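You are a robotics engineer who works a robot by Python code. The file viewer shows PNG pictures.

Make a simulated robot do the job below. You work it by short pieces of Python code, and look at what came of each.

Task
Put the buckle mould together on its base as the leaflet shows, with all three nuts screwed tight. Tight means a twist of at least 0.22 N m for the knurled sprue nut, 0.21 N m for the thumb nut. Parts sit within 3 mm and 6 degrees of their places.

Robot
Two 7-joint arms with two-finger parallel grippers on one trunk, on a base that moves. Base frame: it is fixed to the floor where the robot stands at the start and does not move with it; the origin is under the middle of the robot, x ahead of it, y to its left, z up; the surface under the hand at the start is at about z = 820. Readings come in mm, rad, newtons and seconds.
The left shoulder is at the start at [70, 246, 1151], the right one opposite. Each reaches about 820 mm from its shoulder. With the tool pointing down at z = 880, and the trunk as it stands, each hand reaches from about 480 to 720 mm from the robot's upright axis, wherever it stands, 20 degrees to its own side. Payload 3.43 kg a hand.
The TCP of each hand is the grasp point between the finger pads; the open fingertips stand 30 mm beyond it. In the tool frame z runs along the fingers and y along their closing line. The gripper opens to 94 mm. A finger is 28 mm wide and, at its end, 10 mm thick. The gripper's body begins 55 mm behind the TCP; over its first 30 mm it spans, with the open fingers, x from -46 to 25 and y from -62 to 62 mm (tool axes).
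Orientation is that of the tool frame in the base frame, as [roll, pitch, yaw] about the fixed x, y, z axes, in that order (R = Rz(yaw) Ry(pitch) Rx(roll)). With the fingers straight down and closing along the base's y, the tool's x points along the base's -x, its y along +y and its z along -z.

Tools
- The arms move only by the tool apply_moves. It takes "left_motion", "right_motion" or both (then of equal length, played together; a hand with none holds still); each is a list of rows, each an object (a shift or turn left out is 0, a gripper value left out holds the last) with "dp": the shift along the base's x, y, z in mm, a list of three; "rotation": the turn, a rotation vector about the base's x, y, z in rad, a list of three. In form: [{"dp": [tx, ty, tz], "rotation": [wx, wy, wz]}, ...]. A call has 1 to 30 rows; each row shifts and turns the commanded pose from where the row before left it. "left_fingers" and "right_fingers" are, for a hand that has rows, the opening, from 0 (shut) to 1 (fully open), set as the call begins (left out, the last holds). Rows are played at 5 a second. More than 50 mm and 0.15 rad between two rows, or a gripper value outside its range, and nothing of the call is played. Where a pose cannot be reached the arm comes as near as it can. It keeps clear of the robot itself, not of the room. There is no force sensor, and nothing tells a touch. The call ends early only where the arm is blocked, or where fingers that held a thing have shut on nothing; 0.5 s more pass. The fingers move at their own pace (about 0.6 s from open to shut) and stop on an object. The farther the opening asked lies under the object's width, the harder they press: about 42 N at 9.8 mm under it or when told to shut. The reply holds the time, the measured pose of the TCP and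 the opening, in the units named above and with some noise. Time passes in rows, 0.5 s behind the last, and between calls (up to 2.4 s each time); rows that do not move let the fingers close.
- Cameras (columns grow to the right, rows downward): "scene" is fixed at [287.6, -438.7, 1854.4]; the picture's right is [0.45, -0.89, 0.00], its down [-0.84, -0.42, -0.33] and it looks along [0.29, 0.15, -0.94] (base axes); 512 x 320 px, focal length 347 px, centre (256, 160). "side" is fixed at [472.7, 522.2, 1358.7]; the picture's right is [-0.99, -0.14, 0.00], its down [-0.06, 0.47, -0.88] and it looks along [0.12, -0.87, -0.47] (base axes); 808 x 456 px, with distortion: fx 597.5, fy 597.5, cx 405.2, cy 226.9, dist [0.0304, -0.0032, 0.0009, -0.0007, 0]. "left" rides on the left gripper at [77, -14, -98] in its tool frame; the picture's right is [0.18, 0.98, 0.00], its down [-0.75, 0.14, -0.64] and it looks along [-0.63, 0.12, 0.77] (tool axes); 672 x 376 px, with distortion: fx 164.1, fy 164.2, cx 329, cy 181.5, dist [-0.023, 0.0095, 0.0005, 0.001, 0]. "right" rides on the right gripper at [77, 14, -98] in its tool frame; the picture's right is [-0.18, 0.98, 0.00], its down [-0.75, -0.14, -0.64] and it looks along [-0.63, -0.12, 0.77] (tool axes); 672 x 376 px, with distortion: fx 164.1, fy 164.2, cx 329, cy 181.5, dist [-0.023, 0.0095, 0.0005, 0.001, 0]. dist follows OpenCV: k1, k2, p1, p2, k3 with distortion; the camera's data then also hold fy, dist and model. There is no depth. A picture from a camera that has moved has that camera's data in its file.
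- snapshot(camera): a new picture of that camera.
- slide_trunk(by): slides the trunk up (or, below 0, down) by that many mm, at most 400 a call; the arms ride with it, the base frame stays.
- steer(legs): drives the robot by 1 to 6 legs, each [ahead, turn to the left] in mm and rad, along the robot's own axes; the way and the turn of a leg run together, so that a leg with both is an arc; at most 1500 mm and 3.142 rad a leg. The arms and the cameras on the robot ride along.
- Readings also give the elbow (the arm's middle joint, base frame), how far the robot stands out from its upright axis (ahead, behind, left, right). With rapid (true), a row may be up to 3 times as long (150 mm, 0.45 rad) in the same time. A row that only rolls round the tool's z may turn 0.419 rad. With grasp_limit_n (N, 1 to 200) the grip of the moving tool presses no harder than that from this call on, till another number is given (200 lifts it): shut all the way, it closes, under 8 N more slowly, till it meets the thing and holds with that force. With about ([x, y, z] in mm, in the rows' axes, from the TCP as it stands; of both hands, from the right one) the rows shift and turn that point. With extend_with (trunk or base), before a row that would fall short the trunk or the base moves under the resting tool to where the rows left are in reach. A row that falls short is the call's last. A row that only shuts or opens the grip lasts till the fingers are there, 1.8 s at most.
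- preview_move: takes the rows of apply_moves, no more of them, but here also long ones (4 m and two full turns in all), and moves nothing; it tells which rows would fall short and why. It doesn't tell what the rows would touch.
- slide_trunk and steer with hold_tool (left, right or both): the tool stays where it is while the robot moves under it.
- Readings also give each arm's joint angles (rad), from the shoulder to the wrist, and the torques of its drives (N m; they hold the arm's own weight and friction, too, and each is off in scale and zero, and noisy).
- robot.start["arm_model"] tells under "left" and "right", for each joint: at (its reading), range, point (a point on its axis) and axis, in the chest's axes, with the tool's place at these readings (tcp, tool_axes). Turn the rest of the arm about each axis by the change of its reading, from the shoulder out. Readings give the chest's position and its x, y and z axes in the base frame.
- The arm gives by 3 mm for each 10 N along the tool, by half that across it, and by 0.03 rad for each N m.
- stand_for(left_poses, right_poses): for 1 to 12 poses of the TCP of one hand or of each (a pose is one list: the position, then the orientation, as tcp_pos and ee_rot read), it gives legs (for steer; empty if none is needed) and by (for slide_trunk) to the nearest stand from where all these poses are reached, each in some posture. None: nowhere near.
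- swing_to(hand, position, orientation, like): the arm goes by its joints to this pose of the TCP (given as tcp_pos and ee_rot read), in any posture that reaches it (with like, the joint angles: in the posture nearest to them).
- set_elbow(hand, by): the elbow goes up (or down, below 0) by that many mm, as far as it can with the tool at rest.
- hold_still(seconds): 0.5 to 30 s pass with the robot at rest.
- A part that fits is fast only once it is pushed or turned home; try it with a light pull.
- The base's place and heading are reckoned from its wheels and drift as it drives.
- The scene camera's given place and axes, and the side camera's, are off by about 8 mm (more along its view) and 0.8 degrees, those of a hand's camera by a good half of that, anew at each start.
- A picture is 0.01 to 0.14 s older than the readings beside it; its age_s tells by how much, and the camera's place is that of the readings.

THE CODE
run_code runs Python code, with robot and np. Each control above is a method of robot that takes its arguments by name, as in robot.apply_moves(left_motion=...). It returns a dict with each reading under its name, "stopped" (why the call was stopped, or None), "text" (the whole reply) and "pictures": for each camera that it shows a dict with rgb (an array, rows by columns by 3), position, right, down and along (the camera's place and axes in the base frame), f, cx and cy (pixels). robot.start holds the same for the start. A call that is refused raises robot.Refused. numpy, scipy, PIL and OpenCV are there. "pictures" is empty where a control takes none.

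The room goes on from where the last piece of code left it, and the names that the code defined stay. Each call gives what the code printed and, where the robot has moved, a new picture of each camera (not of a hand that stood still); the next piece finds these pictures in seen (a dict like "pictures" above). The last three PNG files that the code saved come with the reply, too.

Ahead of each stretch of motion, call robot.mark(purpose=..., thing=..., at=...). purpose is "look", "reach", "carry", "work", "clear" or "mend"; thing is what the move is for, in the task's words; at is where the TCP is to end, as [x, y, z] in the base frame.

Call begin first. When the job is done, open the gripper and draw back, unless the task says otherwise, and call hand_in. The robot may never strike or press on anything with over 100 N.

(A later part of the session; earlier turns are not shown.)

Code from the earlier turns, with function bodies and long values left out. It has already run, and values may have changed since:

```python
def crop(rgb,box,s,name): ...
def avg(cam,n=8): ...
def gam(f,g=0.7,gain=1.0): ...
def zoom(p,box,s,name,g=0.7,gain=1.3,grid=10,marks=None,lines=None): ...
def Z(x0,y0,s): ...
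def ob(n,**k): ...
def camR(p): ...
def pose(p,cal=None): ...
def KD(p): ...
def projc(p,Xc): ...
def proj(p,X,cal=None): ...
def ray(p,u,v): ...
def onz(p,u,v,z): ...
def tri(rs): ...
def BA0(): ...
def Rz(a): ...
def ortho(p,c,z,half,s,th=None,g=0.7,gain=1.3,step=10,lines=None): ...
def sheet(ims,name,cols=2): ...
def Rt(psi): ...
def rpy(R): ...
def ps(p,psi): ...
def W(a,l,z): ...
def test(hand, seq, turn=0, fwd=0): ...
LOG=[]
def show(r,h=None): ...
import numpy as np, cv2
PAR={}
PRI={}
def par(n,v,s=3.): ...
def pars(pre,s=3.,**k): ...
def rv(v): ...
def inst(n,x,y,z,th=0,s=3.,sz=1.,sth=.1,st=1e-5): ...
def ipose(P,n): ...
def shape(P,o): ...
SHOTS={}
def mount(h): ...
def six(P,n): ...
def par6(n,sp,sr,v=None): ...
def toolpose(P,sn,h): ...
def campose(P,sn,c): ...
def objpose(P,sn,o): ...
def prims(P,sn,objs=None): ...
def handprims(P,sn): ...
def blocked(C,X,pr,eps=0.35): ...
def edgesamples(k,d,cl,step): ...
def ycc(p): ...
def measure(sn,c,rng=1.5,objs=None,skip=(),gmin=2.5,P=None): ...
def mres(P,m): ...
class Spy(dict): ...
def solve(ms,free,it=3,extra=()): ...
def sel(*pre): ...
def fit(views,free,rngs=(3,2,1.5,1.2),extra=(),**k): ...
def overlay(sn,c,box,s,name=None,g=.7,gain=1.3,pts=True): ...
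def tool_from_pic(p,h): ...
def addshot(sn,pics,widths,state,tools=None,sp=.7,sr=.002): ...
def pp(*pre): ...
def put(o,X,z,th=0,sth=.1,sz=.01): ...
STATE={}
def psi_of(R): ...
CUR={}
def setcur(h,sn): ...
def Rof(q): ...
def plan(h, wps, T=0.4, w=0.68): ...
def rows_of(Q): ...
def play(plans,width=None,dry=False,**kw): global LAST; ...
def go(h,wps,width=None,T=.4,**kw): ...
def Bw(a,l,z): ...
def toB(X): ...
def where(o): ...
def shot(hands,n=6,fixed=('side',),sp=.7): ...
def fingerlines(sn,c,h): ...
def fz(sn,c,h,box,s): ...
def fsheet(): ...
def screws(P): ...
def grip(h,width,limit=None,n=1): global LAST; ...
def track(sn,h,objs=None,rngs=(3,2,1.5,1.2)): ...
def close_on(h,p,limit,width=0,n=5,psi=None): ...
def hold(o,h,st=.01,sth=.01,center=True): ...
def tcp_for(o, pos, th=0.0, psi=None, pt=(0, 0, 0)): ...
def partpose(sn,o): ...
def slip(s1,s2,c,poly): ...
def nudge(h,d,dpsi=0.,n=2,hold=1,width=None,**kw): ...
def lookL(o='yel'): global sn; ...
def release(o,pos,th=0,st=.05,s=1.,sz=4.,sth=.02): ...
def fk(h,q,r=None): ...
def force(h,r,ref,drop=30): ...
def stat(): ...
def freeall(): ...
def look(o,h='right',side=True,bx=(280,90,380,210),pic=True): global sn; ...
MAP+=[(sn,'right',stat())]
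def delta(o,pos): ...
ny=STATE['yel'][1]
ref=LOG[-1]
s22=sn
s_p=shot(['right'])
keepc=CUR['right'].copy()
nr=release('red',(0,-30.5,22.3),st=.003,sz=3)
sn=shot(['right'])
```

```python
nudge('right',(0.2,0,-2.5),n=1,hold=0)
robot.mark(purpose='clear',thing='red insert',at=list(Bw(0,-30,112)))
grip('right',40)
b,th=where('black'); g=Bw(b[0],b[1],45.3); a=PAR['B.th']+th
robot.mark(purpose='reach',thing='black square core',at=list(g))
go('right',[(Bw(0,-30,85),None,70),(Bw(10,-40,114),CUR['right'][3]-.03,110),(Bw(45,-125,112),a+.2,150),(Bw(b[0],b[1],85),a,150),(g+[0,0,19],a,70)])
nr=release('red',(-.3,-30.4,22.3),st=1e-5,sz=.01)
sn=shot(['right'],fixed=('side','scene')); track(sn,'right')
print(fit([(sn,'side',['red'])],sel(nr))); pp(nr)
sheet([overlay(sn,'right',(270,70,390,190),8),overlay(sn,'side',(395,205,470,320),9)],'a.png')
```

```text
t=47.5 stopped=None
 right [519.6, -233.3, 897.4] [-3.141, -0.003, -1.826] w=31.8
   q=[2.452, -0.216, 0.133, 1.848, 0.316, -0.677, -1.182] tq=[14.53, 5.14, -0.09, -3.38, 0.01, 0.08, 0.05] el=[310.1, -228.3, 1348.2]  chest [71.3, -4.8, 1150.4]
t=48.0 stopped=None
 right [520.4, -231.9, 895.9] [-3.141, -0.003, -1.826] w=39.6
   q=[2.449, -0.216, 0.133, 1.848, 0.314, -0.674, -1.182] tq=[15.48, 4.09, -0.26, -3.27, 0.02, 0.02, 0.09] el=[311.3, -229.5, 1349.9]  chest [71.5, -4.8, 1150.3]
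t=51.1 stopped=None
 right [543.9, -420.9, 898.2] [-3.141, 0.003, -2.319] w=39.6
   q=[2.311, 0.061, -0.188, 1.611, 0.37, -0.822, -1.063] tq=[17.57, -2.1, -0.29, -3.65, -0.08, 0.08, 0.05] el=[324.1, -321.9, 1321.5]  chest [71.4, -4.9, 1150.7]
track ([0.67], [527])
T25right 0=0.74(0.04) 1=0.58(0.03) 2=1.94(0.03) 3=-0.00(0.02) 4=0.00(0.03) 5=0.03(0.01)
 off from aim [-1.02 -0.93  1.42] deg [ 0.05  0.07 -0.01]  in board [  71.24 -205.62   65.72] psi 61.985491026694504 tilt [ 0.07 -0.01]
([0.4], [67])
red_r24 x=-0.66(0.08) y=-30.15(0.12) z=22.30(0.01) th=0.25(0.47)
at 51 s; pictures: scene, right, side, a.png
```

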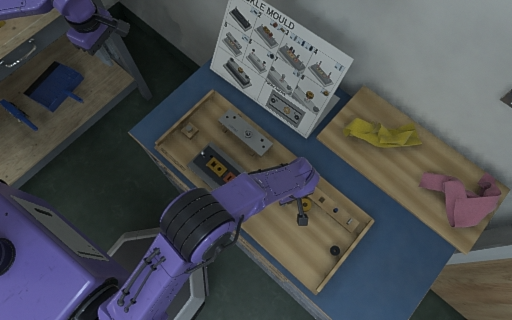

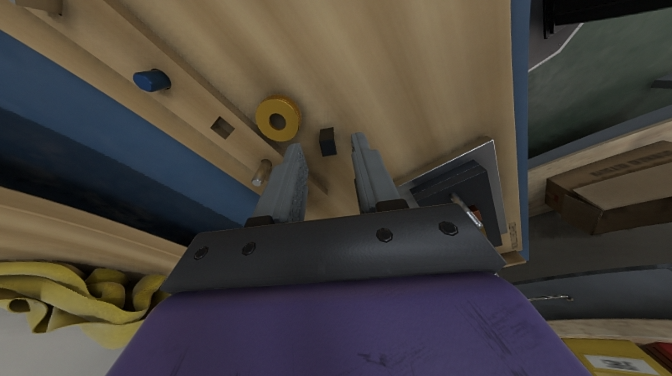

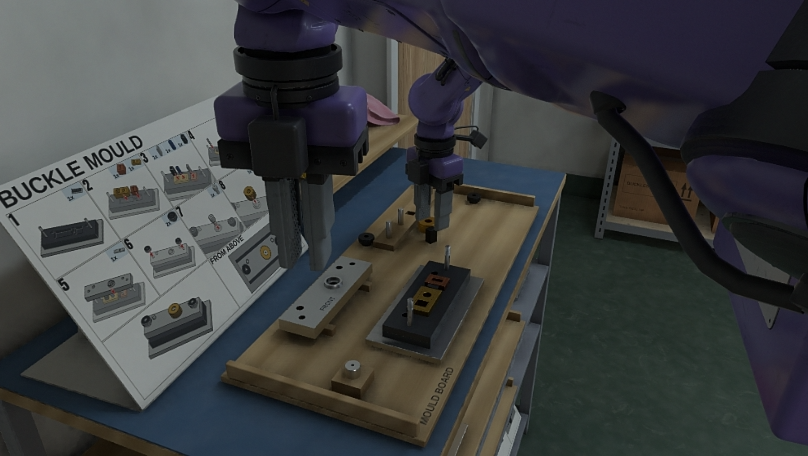

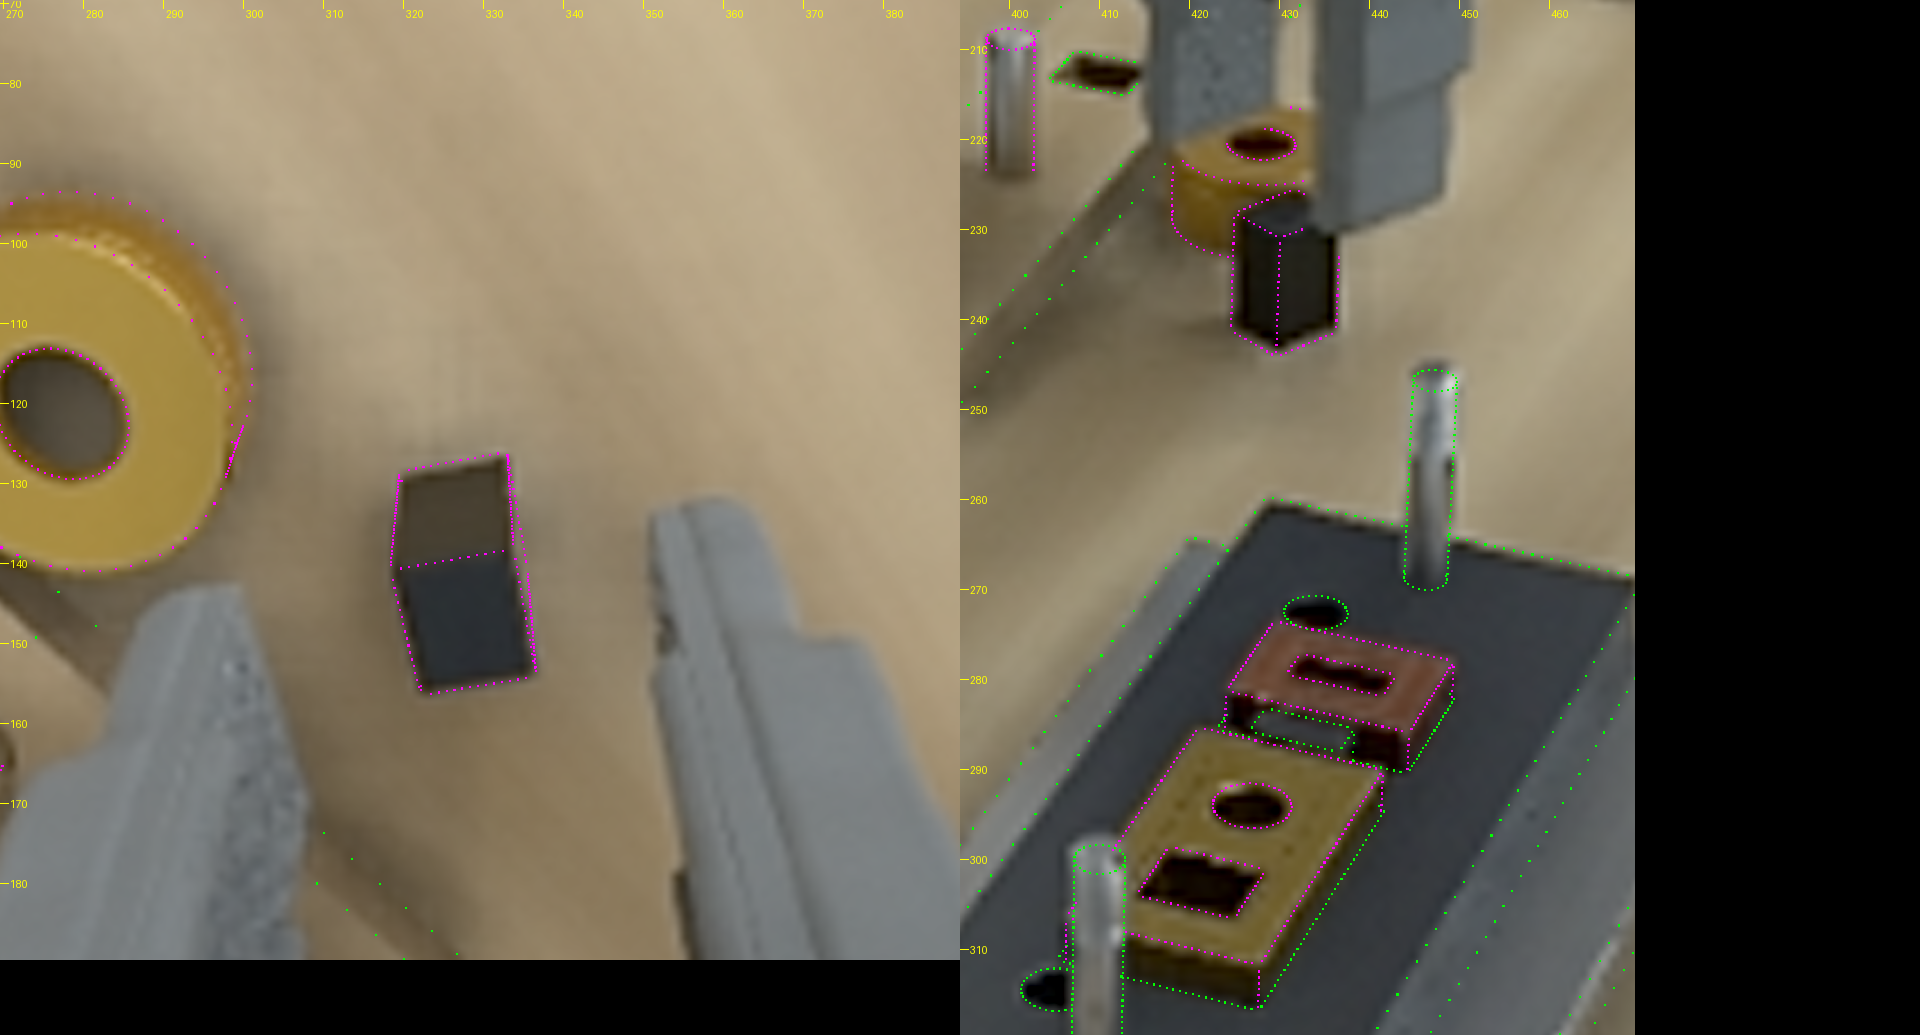

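```python
MAP+=[(sn,'right')]
def remap(h='right',show_=('B','Cright')):
    print(fit(MAP,freeall()+RFREE,rngs=(1.5,1.2),extra=[screws])[0]); pp(*show_); print(fit([(sn,h)],sel('T'+sn+h),rngs=(1.5,1.2))); setcur(h,sn)
MAP+=[(sn,'side',['yel','red'])]; RFREE=sel(STATE['yel'][1],STATE['red'][1])
remap(show_=('B','Cright','black','black_0','blue','blue_0','blade','blade_0','snut','snut_0','rsq'))
b,th=where('black'); g=Bw(b[0],b[1],45.0); a=PAR['B.th']+th
go('right',[(g+[0,0,12],a,35),(g,a,30)],width=24)
sn=shot(['right']); track(sn,'right'); s0=sn
e=(g-CUR['right'][:3])@Rz(a); print('err',e)
if abs(e[1])<1.3 and abs(e[2])<1.5:
    grip('right',0,200)
    n=hold('black','right',st=.006,sth=.006)
    yb,yth=where('yel'); HS=yb+[0,PAR['yel.sc'],PAR['yel.h']]; print(HS)
    p,a=tcp_for('black',HS+[0,0,4])
    robot.mark(purpose='carry',thing='black square core into the square hole of the yellow insert',at=list(p-[0,0,19]))
    c=CUR['right'].copy()
    go('right',[(c[:3]+[0,0,35],None,70),(Bw(58,-120,106),c[3]-.35,120),(Bw(25,5,108),a,120),(p+[0,0,15],a,70),(p,a,25)])
    look('black'); ref=LOG[-1]
```

```text
[0.47, 0.47, 0.58, 0.62, 0.49, 0.58, 0.48, 0.56, 0.54, 0.45, 0.73, 0.59, 0.42, 0.61, 0.52, 0.5, 0.43, 0.32]
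B x=527.06(0.23) y=-205.25(0.35) z=833.78(0.30) th=-14.80(0.06)
Cright 0=0.09(0.20) 1=2.23(0.39) 2=8.35(0.40) 3=-0.29(0.04) 4=0.23(0.05) 5=0.08(0.06)
black a=8.07(0.02) l=6.81(0.02) h=26.94(0.11)
black_0 x=72.04(0.08) y=-204.58(0.17) z=0.00(0.01) th=61.77(0.12)
blue r=6.04(0.03) h=26.68(0.16)
blue_0 x=140.35(0.17) y=-325.65(0.29) z=-0.00(0.01)
blade a=7.95(0.08) l=2.56(0.08) h=26.59(0.21)
blade_0 x=140.18(0.20) y=-376.02(0.35) z=-0.00(0.01) th=0.71(1.11)
snut r=18.26(0.03) h=17.60(0.08) ri=7.39(0.03)
snut_0 x=93.46(0.10) y=-247.87(0.21) z=-0.00(0.01)
rsq x=140.23(0.14) y=-275.57(0.24) a=8.94(0.06) l=7.66(0.04)
([0.5], [515])
t=52.6 stopped=None
 right [546.7, -419.1, 878.4] [3.14, 0.001, -2.319] w=23.8
   q=[2.257, 0.066, -0.178, 1.588, 0.363, -0.785, -1.07] tq=[17.65, -1.33, -0.28, -3.83, -0.05, 0.07, 0.08] el=[334.5, -325.0, 1308.9]  chest [71.4, -4.9, 1150.7]
track ([0.53], [506])
T26right 0=-0.76(0.03) 1=1.69(0.02) 2=0.34(0.03) 3=-0.11(0.02) 4=0.05(0.03) 5=-0.03(0.01)
 off from aim [ 0.71  1.   -0.51] deg [0.19 0.07 0.06]  in board [  72.48 -203.44   44.49] psi 61.96091698854065 tilt [0.07 0.06]
err [-1.22 -0.16  0.51]
t=53.1 stopped=None
 right [544.8, -420.1, 878.2] [-3.133, -0.001, -2.329] w=12.2
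   q=[2.258, 0.059, -0.182, 1.599, 0.361, -0.771, -1.065] tq=[18.5, -2.48, -0.53, -3.48, -0.01, 0.0, 0.11] el=[333.8, -324.4, 1313.2]  chest [71.4, -4.8, 1150.7]
held [ -1.22  -0.23 -44.49] -0.18701511241016633
[-0.27 34.68 40.23]
t=58.5 stopped=None
 right [539.2, -171.8, 922.3] [-3.137, -0.002, 2.881] w=12.2
   q=[2.416, -0.084, 0.387, 1.744, -0.087, -0.836, 0.899] tq=[15.77, 5.46, 1.38, -4.01, -0.05, 0.08, 0.05] el=[315.6, -261.1, 1347.3]  chest [71.6, -4.9, 1149.7]
([0.67, 0.6], [1287, 12])
black_h26 x=-0.88(0.18) y=-0.51(0.17) z=-44.40(0.30) th=-0.03(0.33) rx=0.01(0.34) ry=-0.25(0.29)
  black in board [ 0.09 34.11 44.52] yaw -0.30 axis leans (deg, a l) [-0.02  0.36]
 tcp [ 1.15 34.9  88.91] off aim [0.2  0.22 0.19] [-0.28 -0.3   0.31]
at 58 s; pictures: scene, right, side, a.png
```

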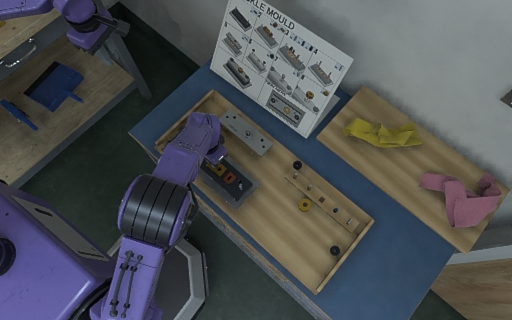

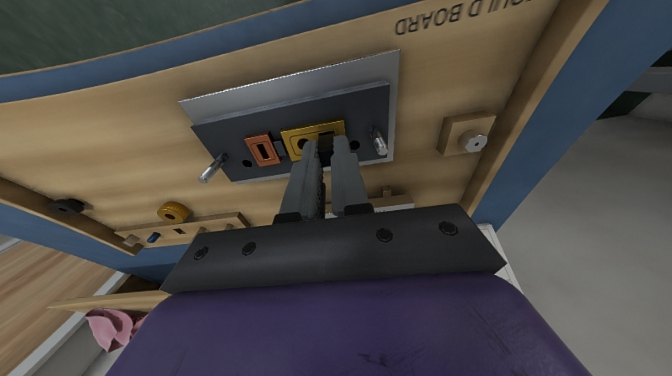

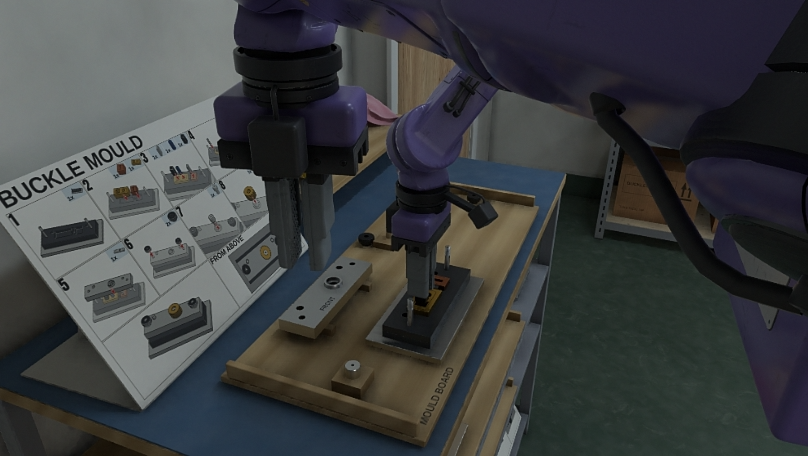

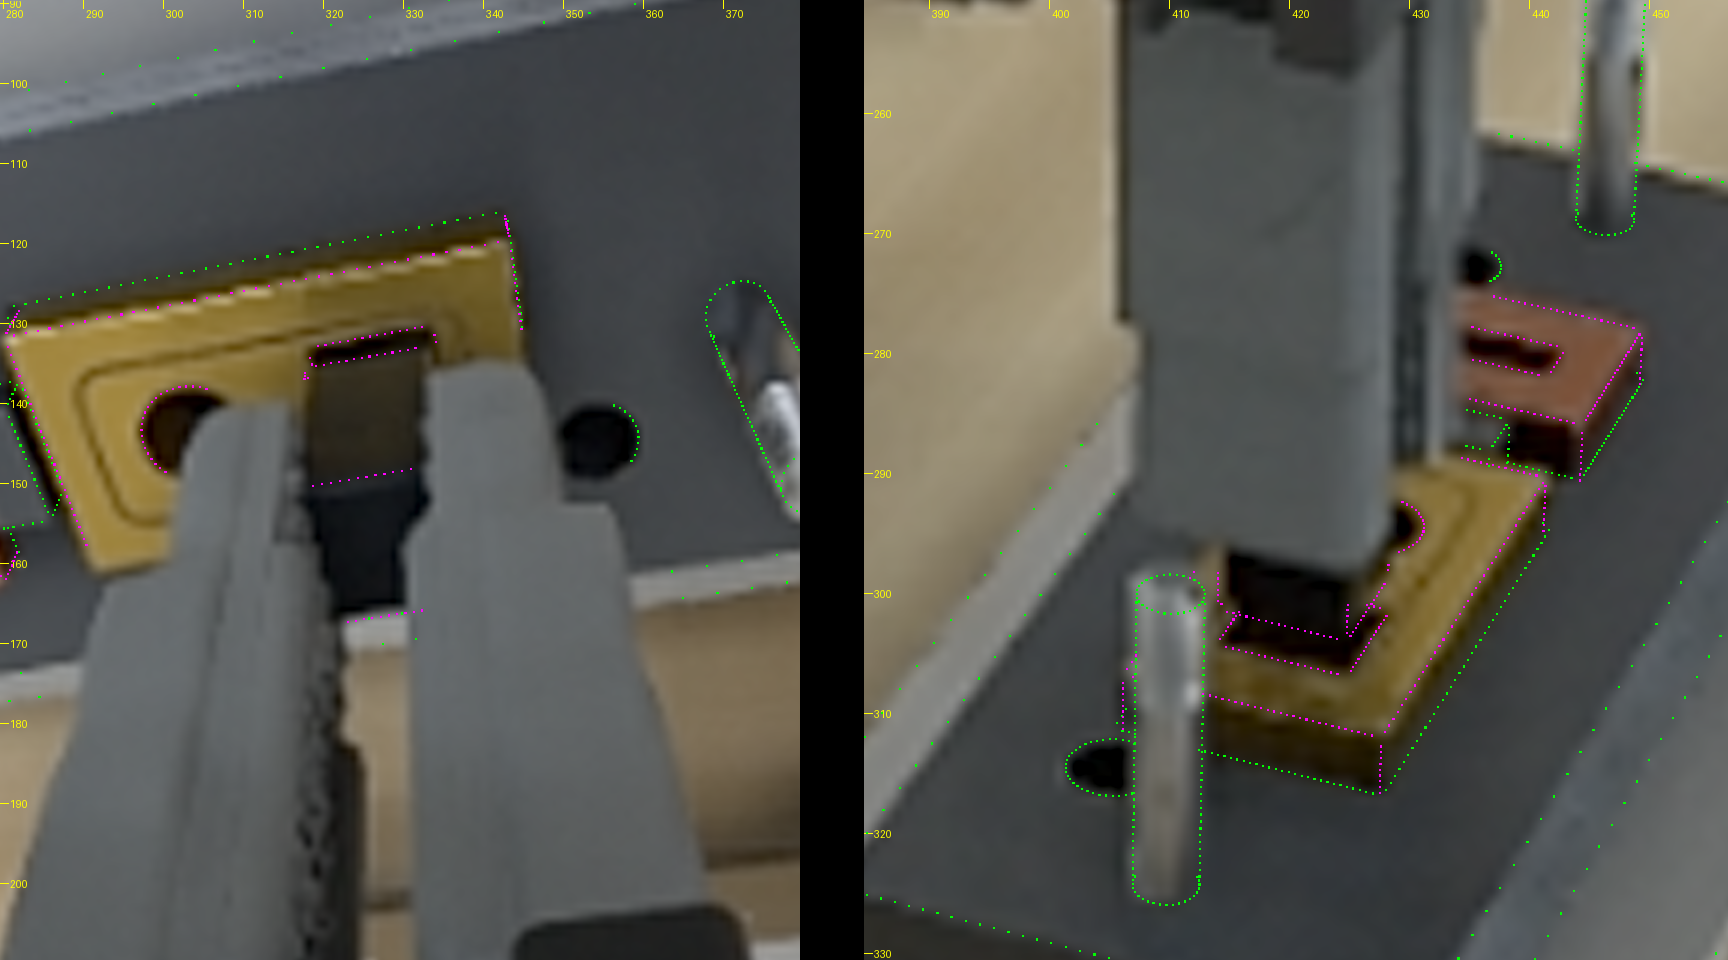

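```python
MAP+=[(sn,'right',stat())]
remap(show_=('B','Cright','yel','red','pY','pR','d','s',STATE['yel'][1],STATE['red'][1]))
for s in ['18','19','20','21']:
    fit([(s,'right',[o for o in stat() if o!='red'])],sel('T'+s+'right'),rngs=(1.5,1.2))
print(fit([(s,'right',['red']) for s in ['18','19','20','21']],sel('red_h17'),rngs=(1.2,1.2))); pp('red_h17')
PRI[n+'.y']=(PAR['red_h17.y'],.12)
print(fit([(sn,'right',['black']),(sn,'side',['black'])],sel(n),rngs=(1.2,1.2))); pp(n); partpose(sn,'black')
yb,yth=where('yel'); HS=yb+[0,PAR['yel.sc'],PAR['yel.h']]; print(HS)
def wire(sn,c,o):
    Rc,tc=campose(PAR,sn,c); p=SHOTS[sn]['pics'][c]; L=[]
    for nm,(k,R,t,d,e) in prims(PAR,sn,[o]).items():
        f=lambda U:(list(projc(p,(t+(np.array(U,float)*d)@R.T-tc)@Rc)),(255,0,0))
        cs=[(1,1),(-1,1),(-1,-1),(1,-1),(1,1)] if k in('box','rect') else [(np.cos(x),np.sin(x)) for x in np.linspace(0,2*np.pi,40)]
        for z in(0,1): L.append(f([(*a,z) for a in cs]))
    return L
def wz(sn,c,o,box,s,**k):
    if len(box)==2:
        Rc,tc=campose(PAR,sn,c); u,v=projc(SHOTS[sn]['pics'][c],(np.array(box[0])-tc)@Rc); box=(int(u)-box[1],int(v)-box[1],int(u)+box[1],int(v)+box[1])
    return zoom(SHOTS[sn]['pics'][c],box,s,None,lines=wire(sn,c,o),**k)
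sheet([wz(sn,'right','black',(305,122,350,172),18,g=.6,gain=2),fz(sn,'right','right',(298,122,354,172),16)],'a.png')
```

```text
[0.48, 0.47, 0.58, 0.61, 0.49, 0.58, 0.51, 0.58, 0.56, 0.48, 0.69, 0.6, 0.45, 0.62, 0.52, 0.49, 0.48, 0.54, 0.32]
B x=526.99(0.23) y=-205.38(0.29) z=833.78(0.30) th=-14.80(0.06)
Cright 0=0.15(0.20) 1=2.19(0.34) 2=8.30(0.38) 3=-0.28(0.04) 4=0.22(0.05) 5=0.09(0.05)
yel a=16.00(0.02) l=28.84(0.03) h=17.85(0.05) sc=11.93(0.04) sa=8.17(0.03) sl=7.21(0.03) rc=-11.04(0.04) r=6.34(0.02)
red a=15.98(0.03) l=11.67(0.03) h=18.01(0.06) sc=-0.25(0.04) sa=8.43(0.06) sl=3.55(0.03)
pY c=21.98(0.04) a=16.76(0.03) l=29.82(0.04)
pR c=-31.10(0.04) a=16.73(0.04) l=12.77(0.03)
d a=13.90(0.04) l=58.95(0.06) a2=13.83(0.03) l2=59.02(0.06) r=5.47(0.02)
s l=77.00(0.07) r=3.79(0.03) h=39.85(0.18)
yel_r17 x=-0.41(0.03) y=22.63(0.05) z=22.30(0.01) th=0.14(0.09)
red_r24 x=-0.75(0.05) y=-30.40(0.07) z=22.30(0.01) th=0.23(0.19)
([0.54], [1289])
([1.01, 0.42, 0.44, 0.54], [95, 98, 98, 75])
red_h17 x=-1.45(0.11) y=0.18(0.09) z=-33.31(0.15) th=-90.24(0.17) rx=0.25(0.27) ry=-0.90(0.11)
([1.0, 0.54], [22, 12])
black_h26 x=-1.20(0.16) y=-0.05(0.09) z=-43.97(0.27) th=0.13(0.33) rx=0.12(0.34) ry=-0.25(0.29)
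  black in board [-0.23 34.49 44.89] yaw -0.13 axis leans (deg, a l) [-0.06  0.24]
[-0.41 34.56 40.15]
at 58 s; pictures: a.png
```

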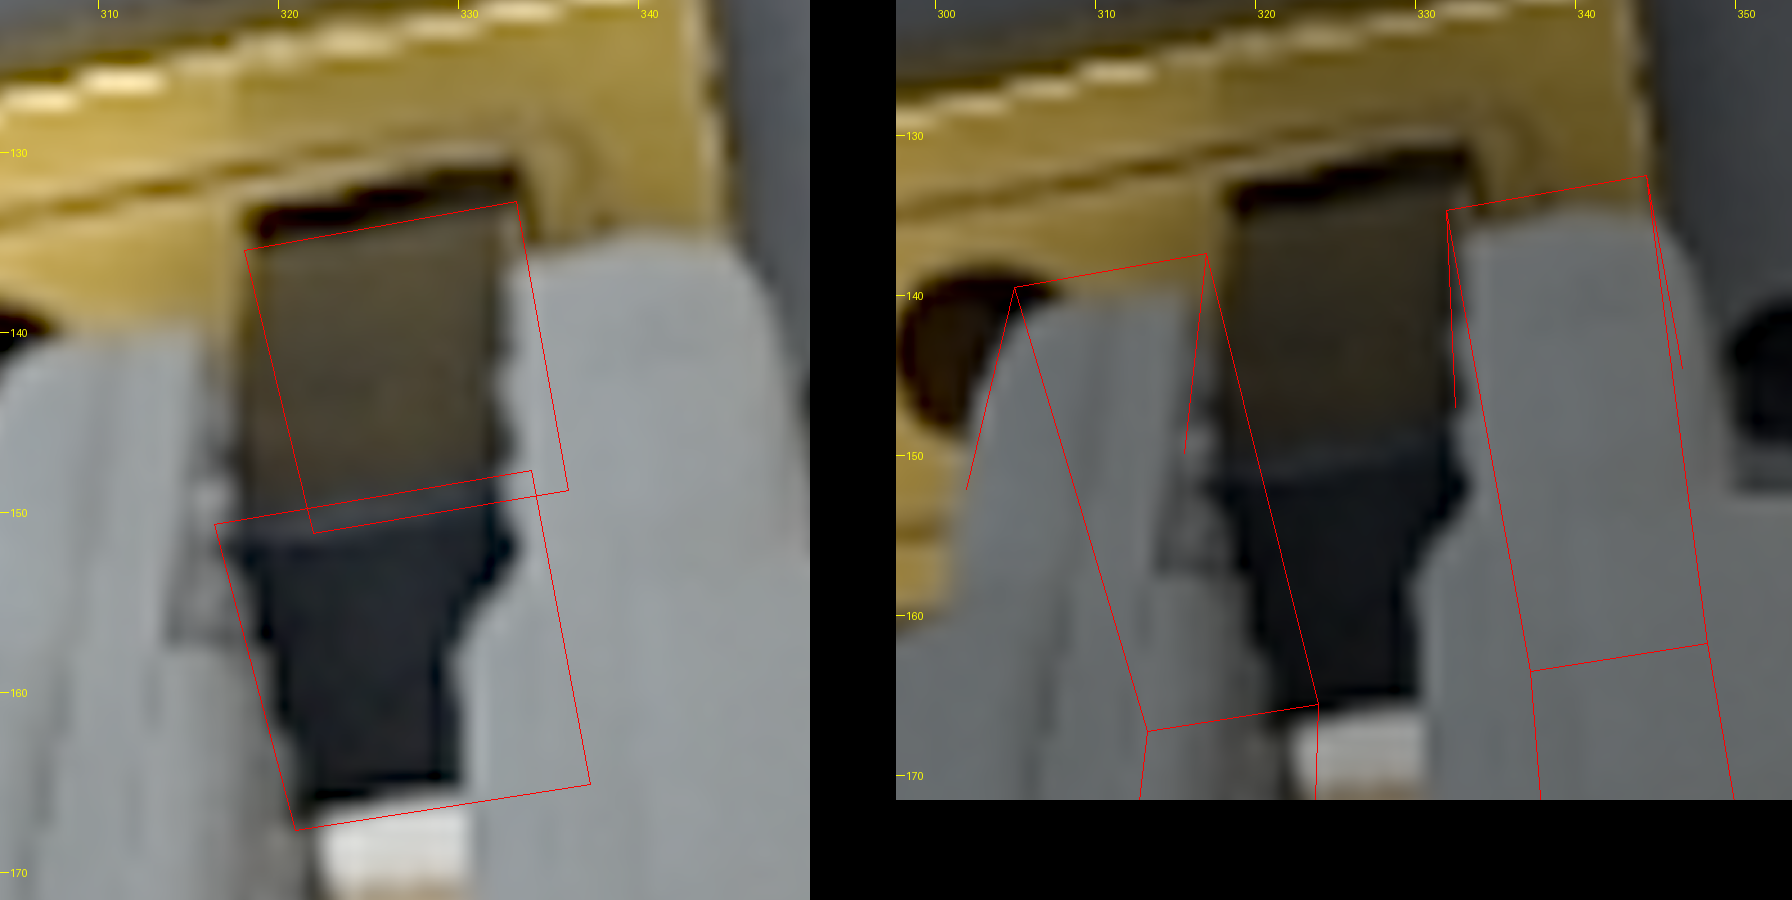

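```python
def enter(o,target,depth=4.2,h='right',v=14,gain=1.):
    d=delta(o,np.array(target)-[0,0,depth]); d[:2]*=gain; c=CUR[h][:3].copy()
    go(h,[(c+d*[1,1,.15],None,v),(c+d,None,v)],T=.2)
    b=look(o,h); f=force(h,LOG[-1],ref); print('force',f,'depth',target[2]-b[2]); return b,f
b,f=enter('black',HS+[-0.1,0,0])
```

```text
t=59.7 stopped=None
 right [537.4, -171.1, 913.9] [-3.137, -0.002, 2.879] w=12.2
   q=[2.398, -0.093, 0.382, 1.742, -0.094, -0.813, 0.894] tq=[15.69, 4.66, 1.48, -3.53, 0.0, 0.04, 0.08] el=[319.5, -257.3, 1341.4]  chest [71.5, -4.8, 1149.7]
([0.57, 0.72], [1265, 2])
black_h26 x=-1.90(0.26) y=0.10(0.12) z=-43.89(0.38) th=0.11(0.34) rx=0.04(0.34) ry=0.06(0.32)
  black in board [-0.95 34.43 36.35] yaw -0.15 axis leans (deg, a l) [0.22 0.31]
 tcp [ 1.08 34.59 80.23] off aim [ 0.24 -0.29  0.32] [ 0.    0.01 -0.02]
force [ 0.63 -0.12  0.6 ] depth 3.8034841411163214
at 60 s; pictures: scene, right, side, a.png
```

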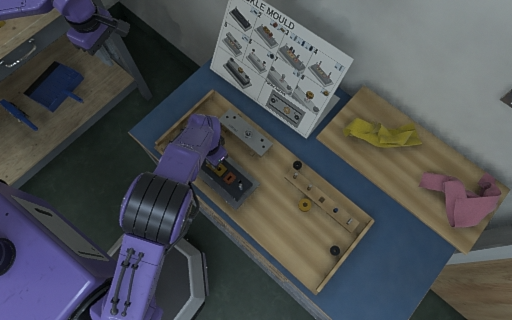

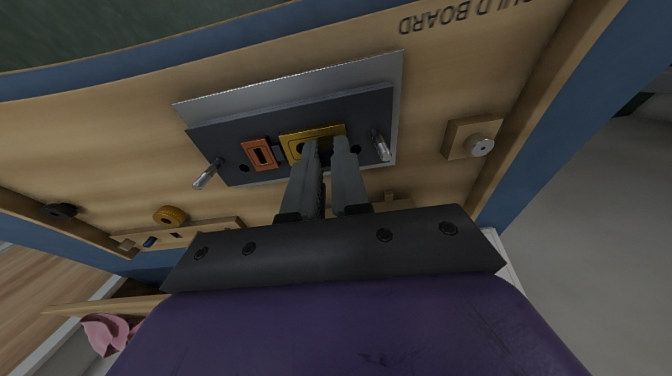

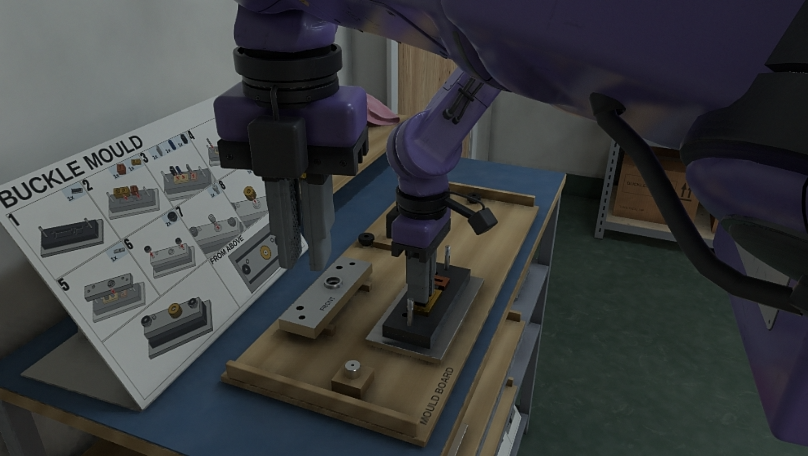

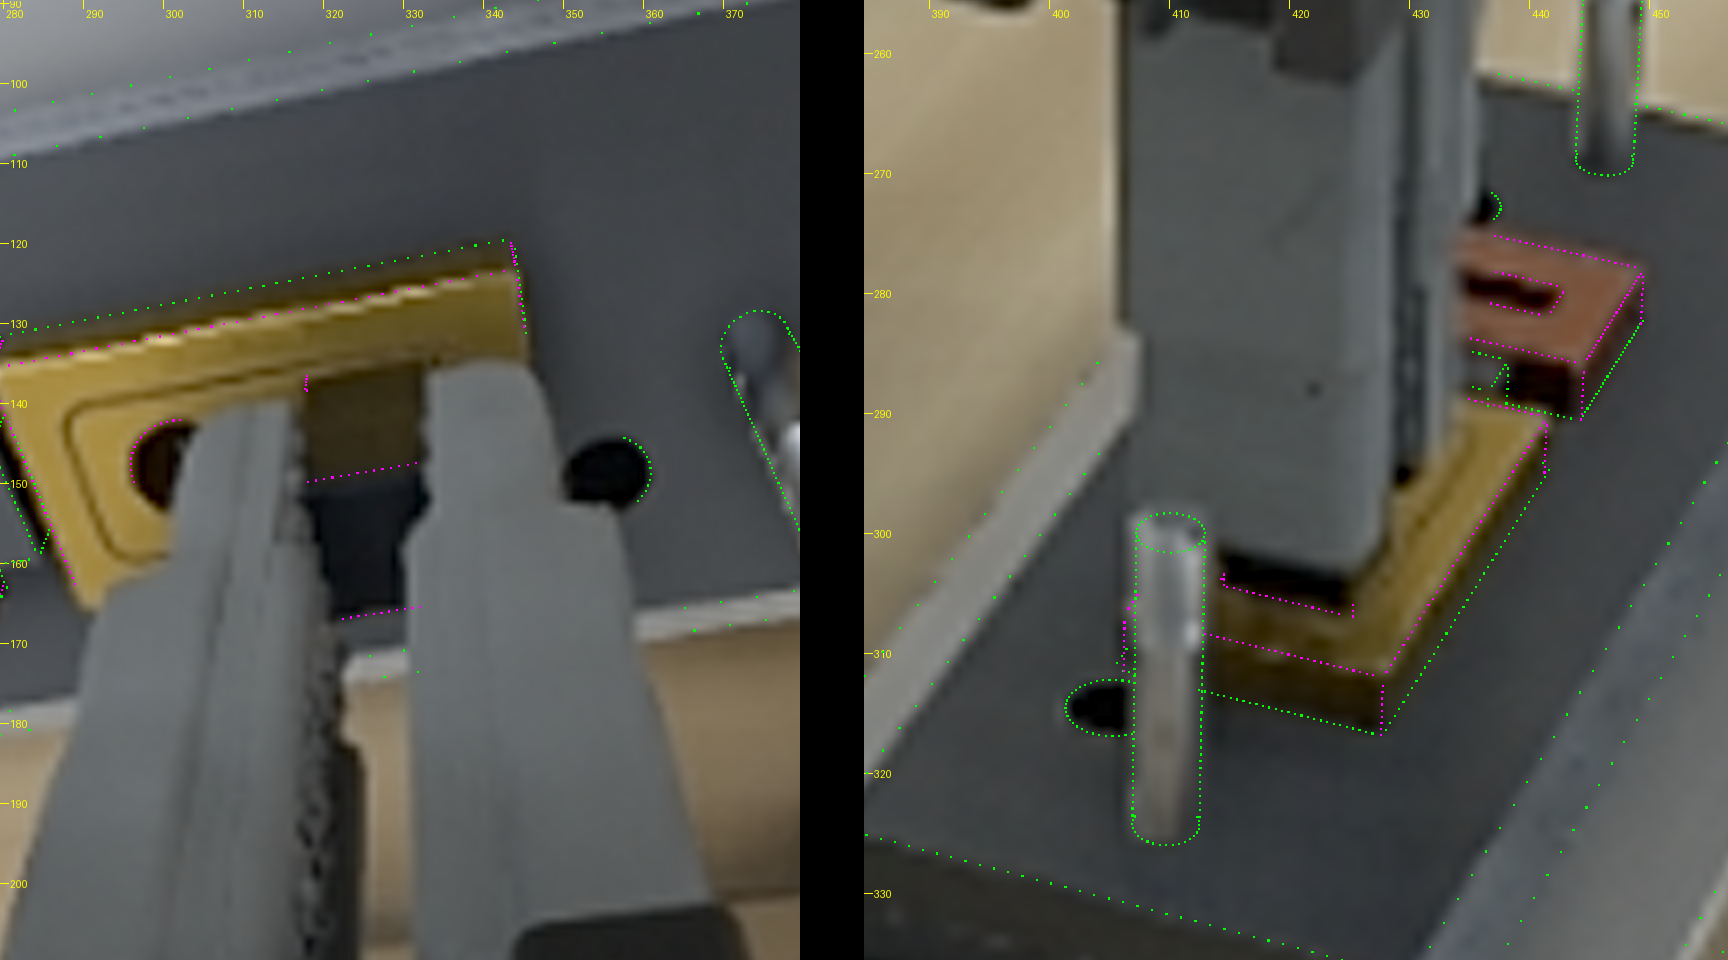

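```python
def down(z,h='right',v=20,d=(0,0),**kw):
    c=CUR[h][:3].copy(); c[2]=Bw(0,0,z)[2]; c+=Rz(PAR['B.th'])@[d[0],d[1],0]; go(h,[(c,None,v)],T=.2,**kw); f=force(h,LOG[-1],ref); print('force',f); return f
def settle(o,pos,width,h='right',th=0,sth=.02):
    global sn
    grip(h,width); nr=release(o,pos,th,st=.003,s=.4,sz=3,sth=sth)
    sn=shot([h]); track(sn,h,[x for x in stat() if x!=o])
    print(fit([(sn,h,[o]),(sn,'side',[o])],sel(nr))); pp(nr)
    sheet([overlay(sn,h,(290,110,365,190),12),overlay(sn,'side',(Bw(*pos)+[0,0,25],(36,40)),12)],'a.png'); return nr
f=down(70.4)
if f[2]<5: settle('black',(HS[0],HS[1],22.3),20)
```

```text
t=60.9 stopped=None
 right [537.3, -171.4, 904.5] [-3.134, -0.002, 2.88] w=12.2
   q=[2.374, -0.103, 0.375, 1.733, -0.101, -0.792, 0.89] tq=[15.9, 4.61, 1.57, -3.78, 0.05, 0.15, 0.08] el=[323.3, -256.3, 1335.5]  chest [71.4, -4.9, 1149.7]
force [ 0.36 -0.63  0.38]
t=61.4 stopped=None
 right [537.6, -171.2, 904.3] [-3.134, -0.002, 2.88] w=20.4
   q=[2.374, -0.103, 0.375, 1.733, -0.101, -0.792, 0.89] tq=[15.83, 4.91, 1.47, -3.57, 0.02, 0.03, 0.1] el=[323.3, -256.3, 1335.5]  chest [71.4, -4.7, 1149.7]
track ([0.57], [1254])
T29right 0=0.89(0.02) 1=-0.11(0.02) 2=0.98(0.02) 3=0.04(0.00) 4=0.11(0.02) 5=-0.04(0.01)
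 off from aim [ 0.32  0.72 -0.18] deg [ 0.03 -0.04  0.11]  in board [ 1.2  35.36 70.22] psi -0.2278254101443279 tilt [-0.33  0.35]
([0.92, 0.65], [48, 4])
black_r28 x=-0.26(0.19) y=34.79(0.09) z=22.29(0.31) th=-0.74(0.36) rx=-0.03(0.17) ry=0.07(0.17)
at 61 s; pictures: scene, right, side, a.png
```

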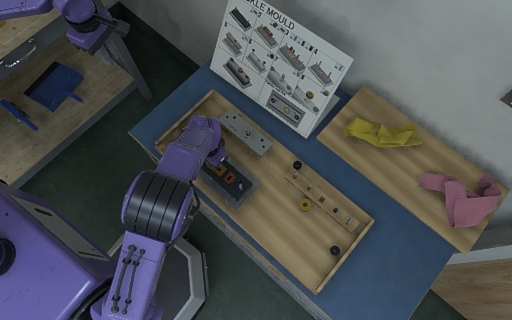

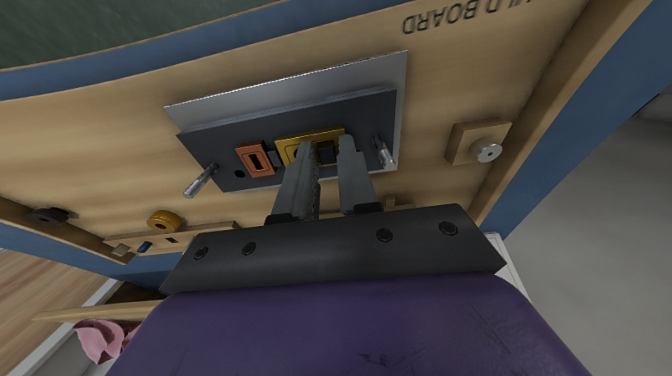

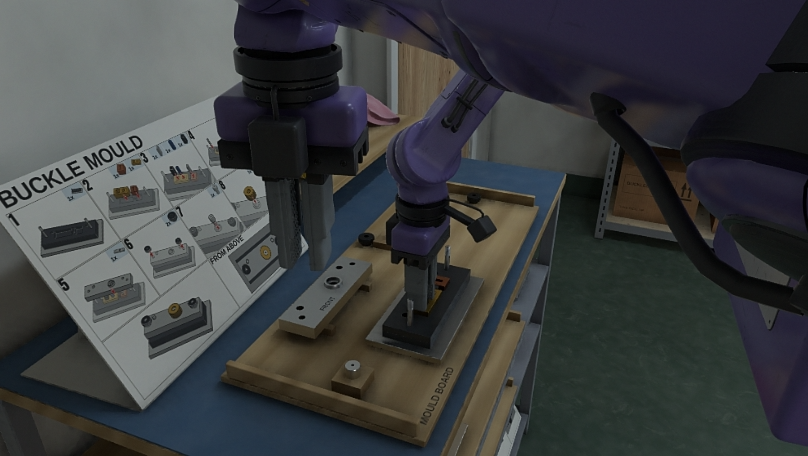

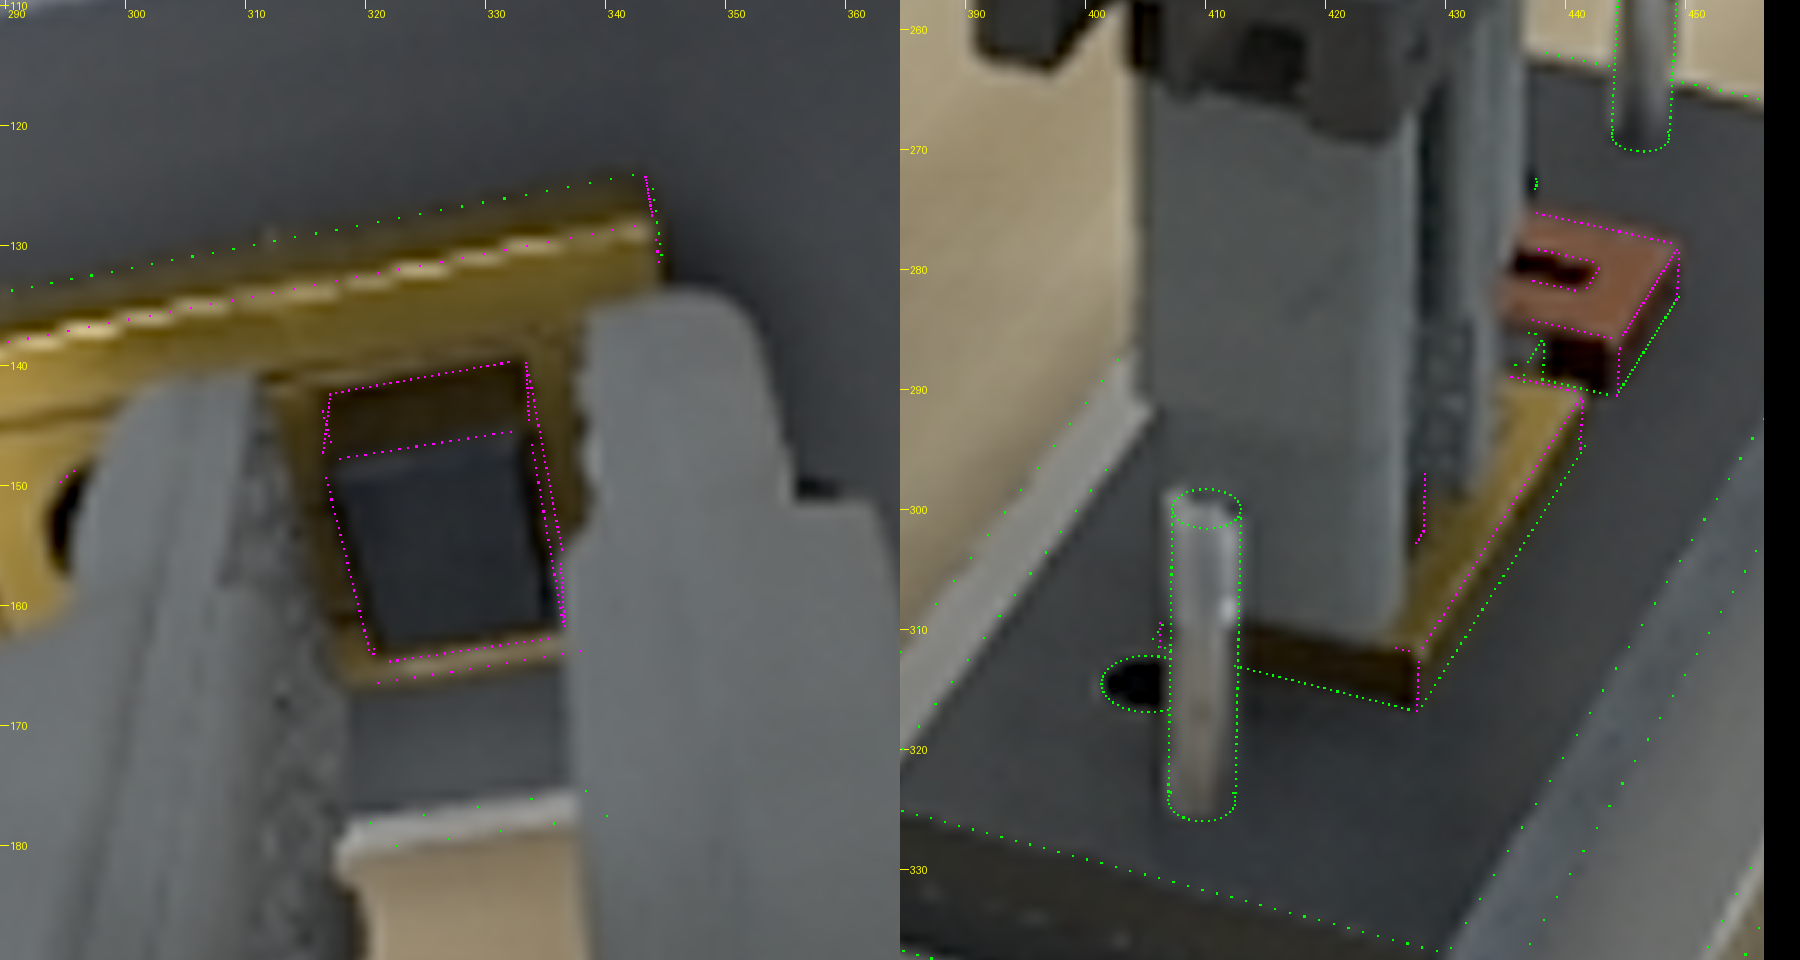

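```python
b,th=where('blade'); g=Bw(b[0],b[1],45.3); a=PAR['B.th']
robot.mark(purpose='reach',thing='flat grey core',at=list(g))
go('right',[(Bw(1.2,35.3,95),None,70),(Bw(15,10,116),a,130),(Bw(110,-270,114),a,220),(Bw(b[0],b[1],88),a,170),(g+[0,0,19],a,60)])
sn=shot(['right'],fixed=('side','scene')); track(sn,'right')
for k in ['blade.a','blade.l']: PRI[k]=(PAR[k],.5)
PRI['blade_0.rx']=PRI['blade_0.ry']=(0,.02)
MAP+=[(sn,'right')]; remap(show_=('B','Cright','blade','blade_0','blue','blue_0','nut2_0','nut'))
print(fit([(sn,'side',['black'])],sel(STATE['black'][1]))); pp(STATE['black'][1])
sheet([overlay(sn,'right',(290,100,390,180),10),overlay(sn,'side',(395,255,470,330),11)],'a.png')
```

```text
t=65.5 stopped=None
 right [566.8, -602.9, 898.7] [3.14, 0.002, 2.879] w=20.4
   q=[2.028, 0.625, 0.147, 0.956, -0.112, -1.243, 0.159] tq=[18.49, -6.46, 2.22, -4.23, -0.05, 0.07, 0.04] el=[297.5, -462.3, 1228.1]  chest [71.4, -5.0, 1150.5]
track ([0.7], [639])
T30right 0=-1.03(0.03) 1=-0.33(0.03) 2=0.81(0.05) 3=0.04(0.02) 4=-0.08(0.03) 5=-0.03(0.01)
 off from aim [-1.2  -0.04  0.46] deg [-0.2   0.07 -0.2 ]  in board [ 139.13 -376.05   64.76] psi -0.2041283451097527 tilt [ 0.07 -0.2 ]
[0.49, 0.46, 0.57, 0.63, 0.48, 0.59, 0.51, 0.6, 0.56, 0.49, 0.74, 0.6, 0.45, 0.62, 0.52, 0.45, 0.46, 0.52, 0.51, 0.38]
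B x=527.06(0.22) y=-205.34(0.26) z=833.78(0.30) th=-14.76(0.05)
Cright 0=0.08(0.19) 1=2.28(0.34) 2=8.21(0.36) 3=-0.29(0.04) 4=0.23(0.05) 5=0.07(0.05)
blade a=8.53(0.09) l=2.43(0.04) h=26.74(0.14)
blade_0 x=140.21(0.28) y=-376.55(0.34) z=-0.00(0.01) th=-2.74(0.34) rx=-1.73(0.46) ry=1.14(0.60)
blue r=6.05(0.02) h=26.63(0.10)
blue_0 x=140.28(0.13) y=-325.76(0.25) z=-0.00(0.01)
nut2_0 x=48.48(0.07) y=-395.43(0.30) z=0.00(0.01)
nut r=14.12(0.02) r0=8.91(0.09) h0=6.52(0.09) h=15.98(0.05) ri=4.41(0.02)
([0.5], [657])
([0.47], [33])
black_r28 x=-0.46(0.17) y=34.54(0.38) z=22.58(0.31) th=-0.26(0.79) rx=0.03(0.17) ry=-0.01(0.17)
at 66 s; pictures: scene, right, side, a.png
```

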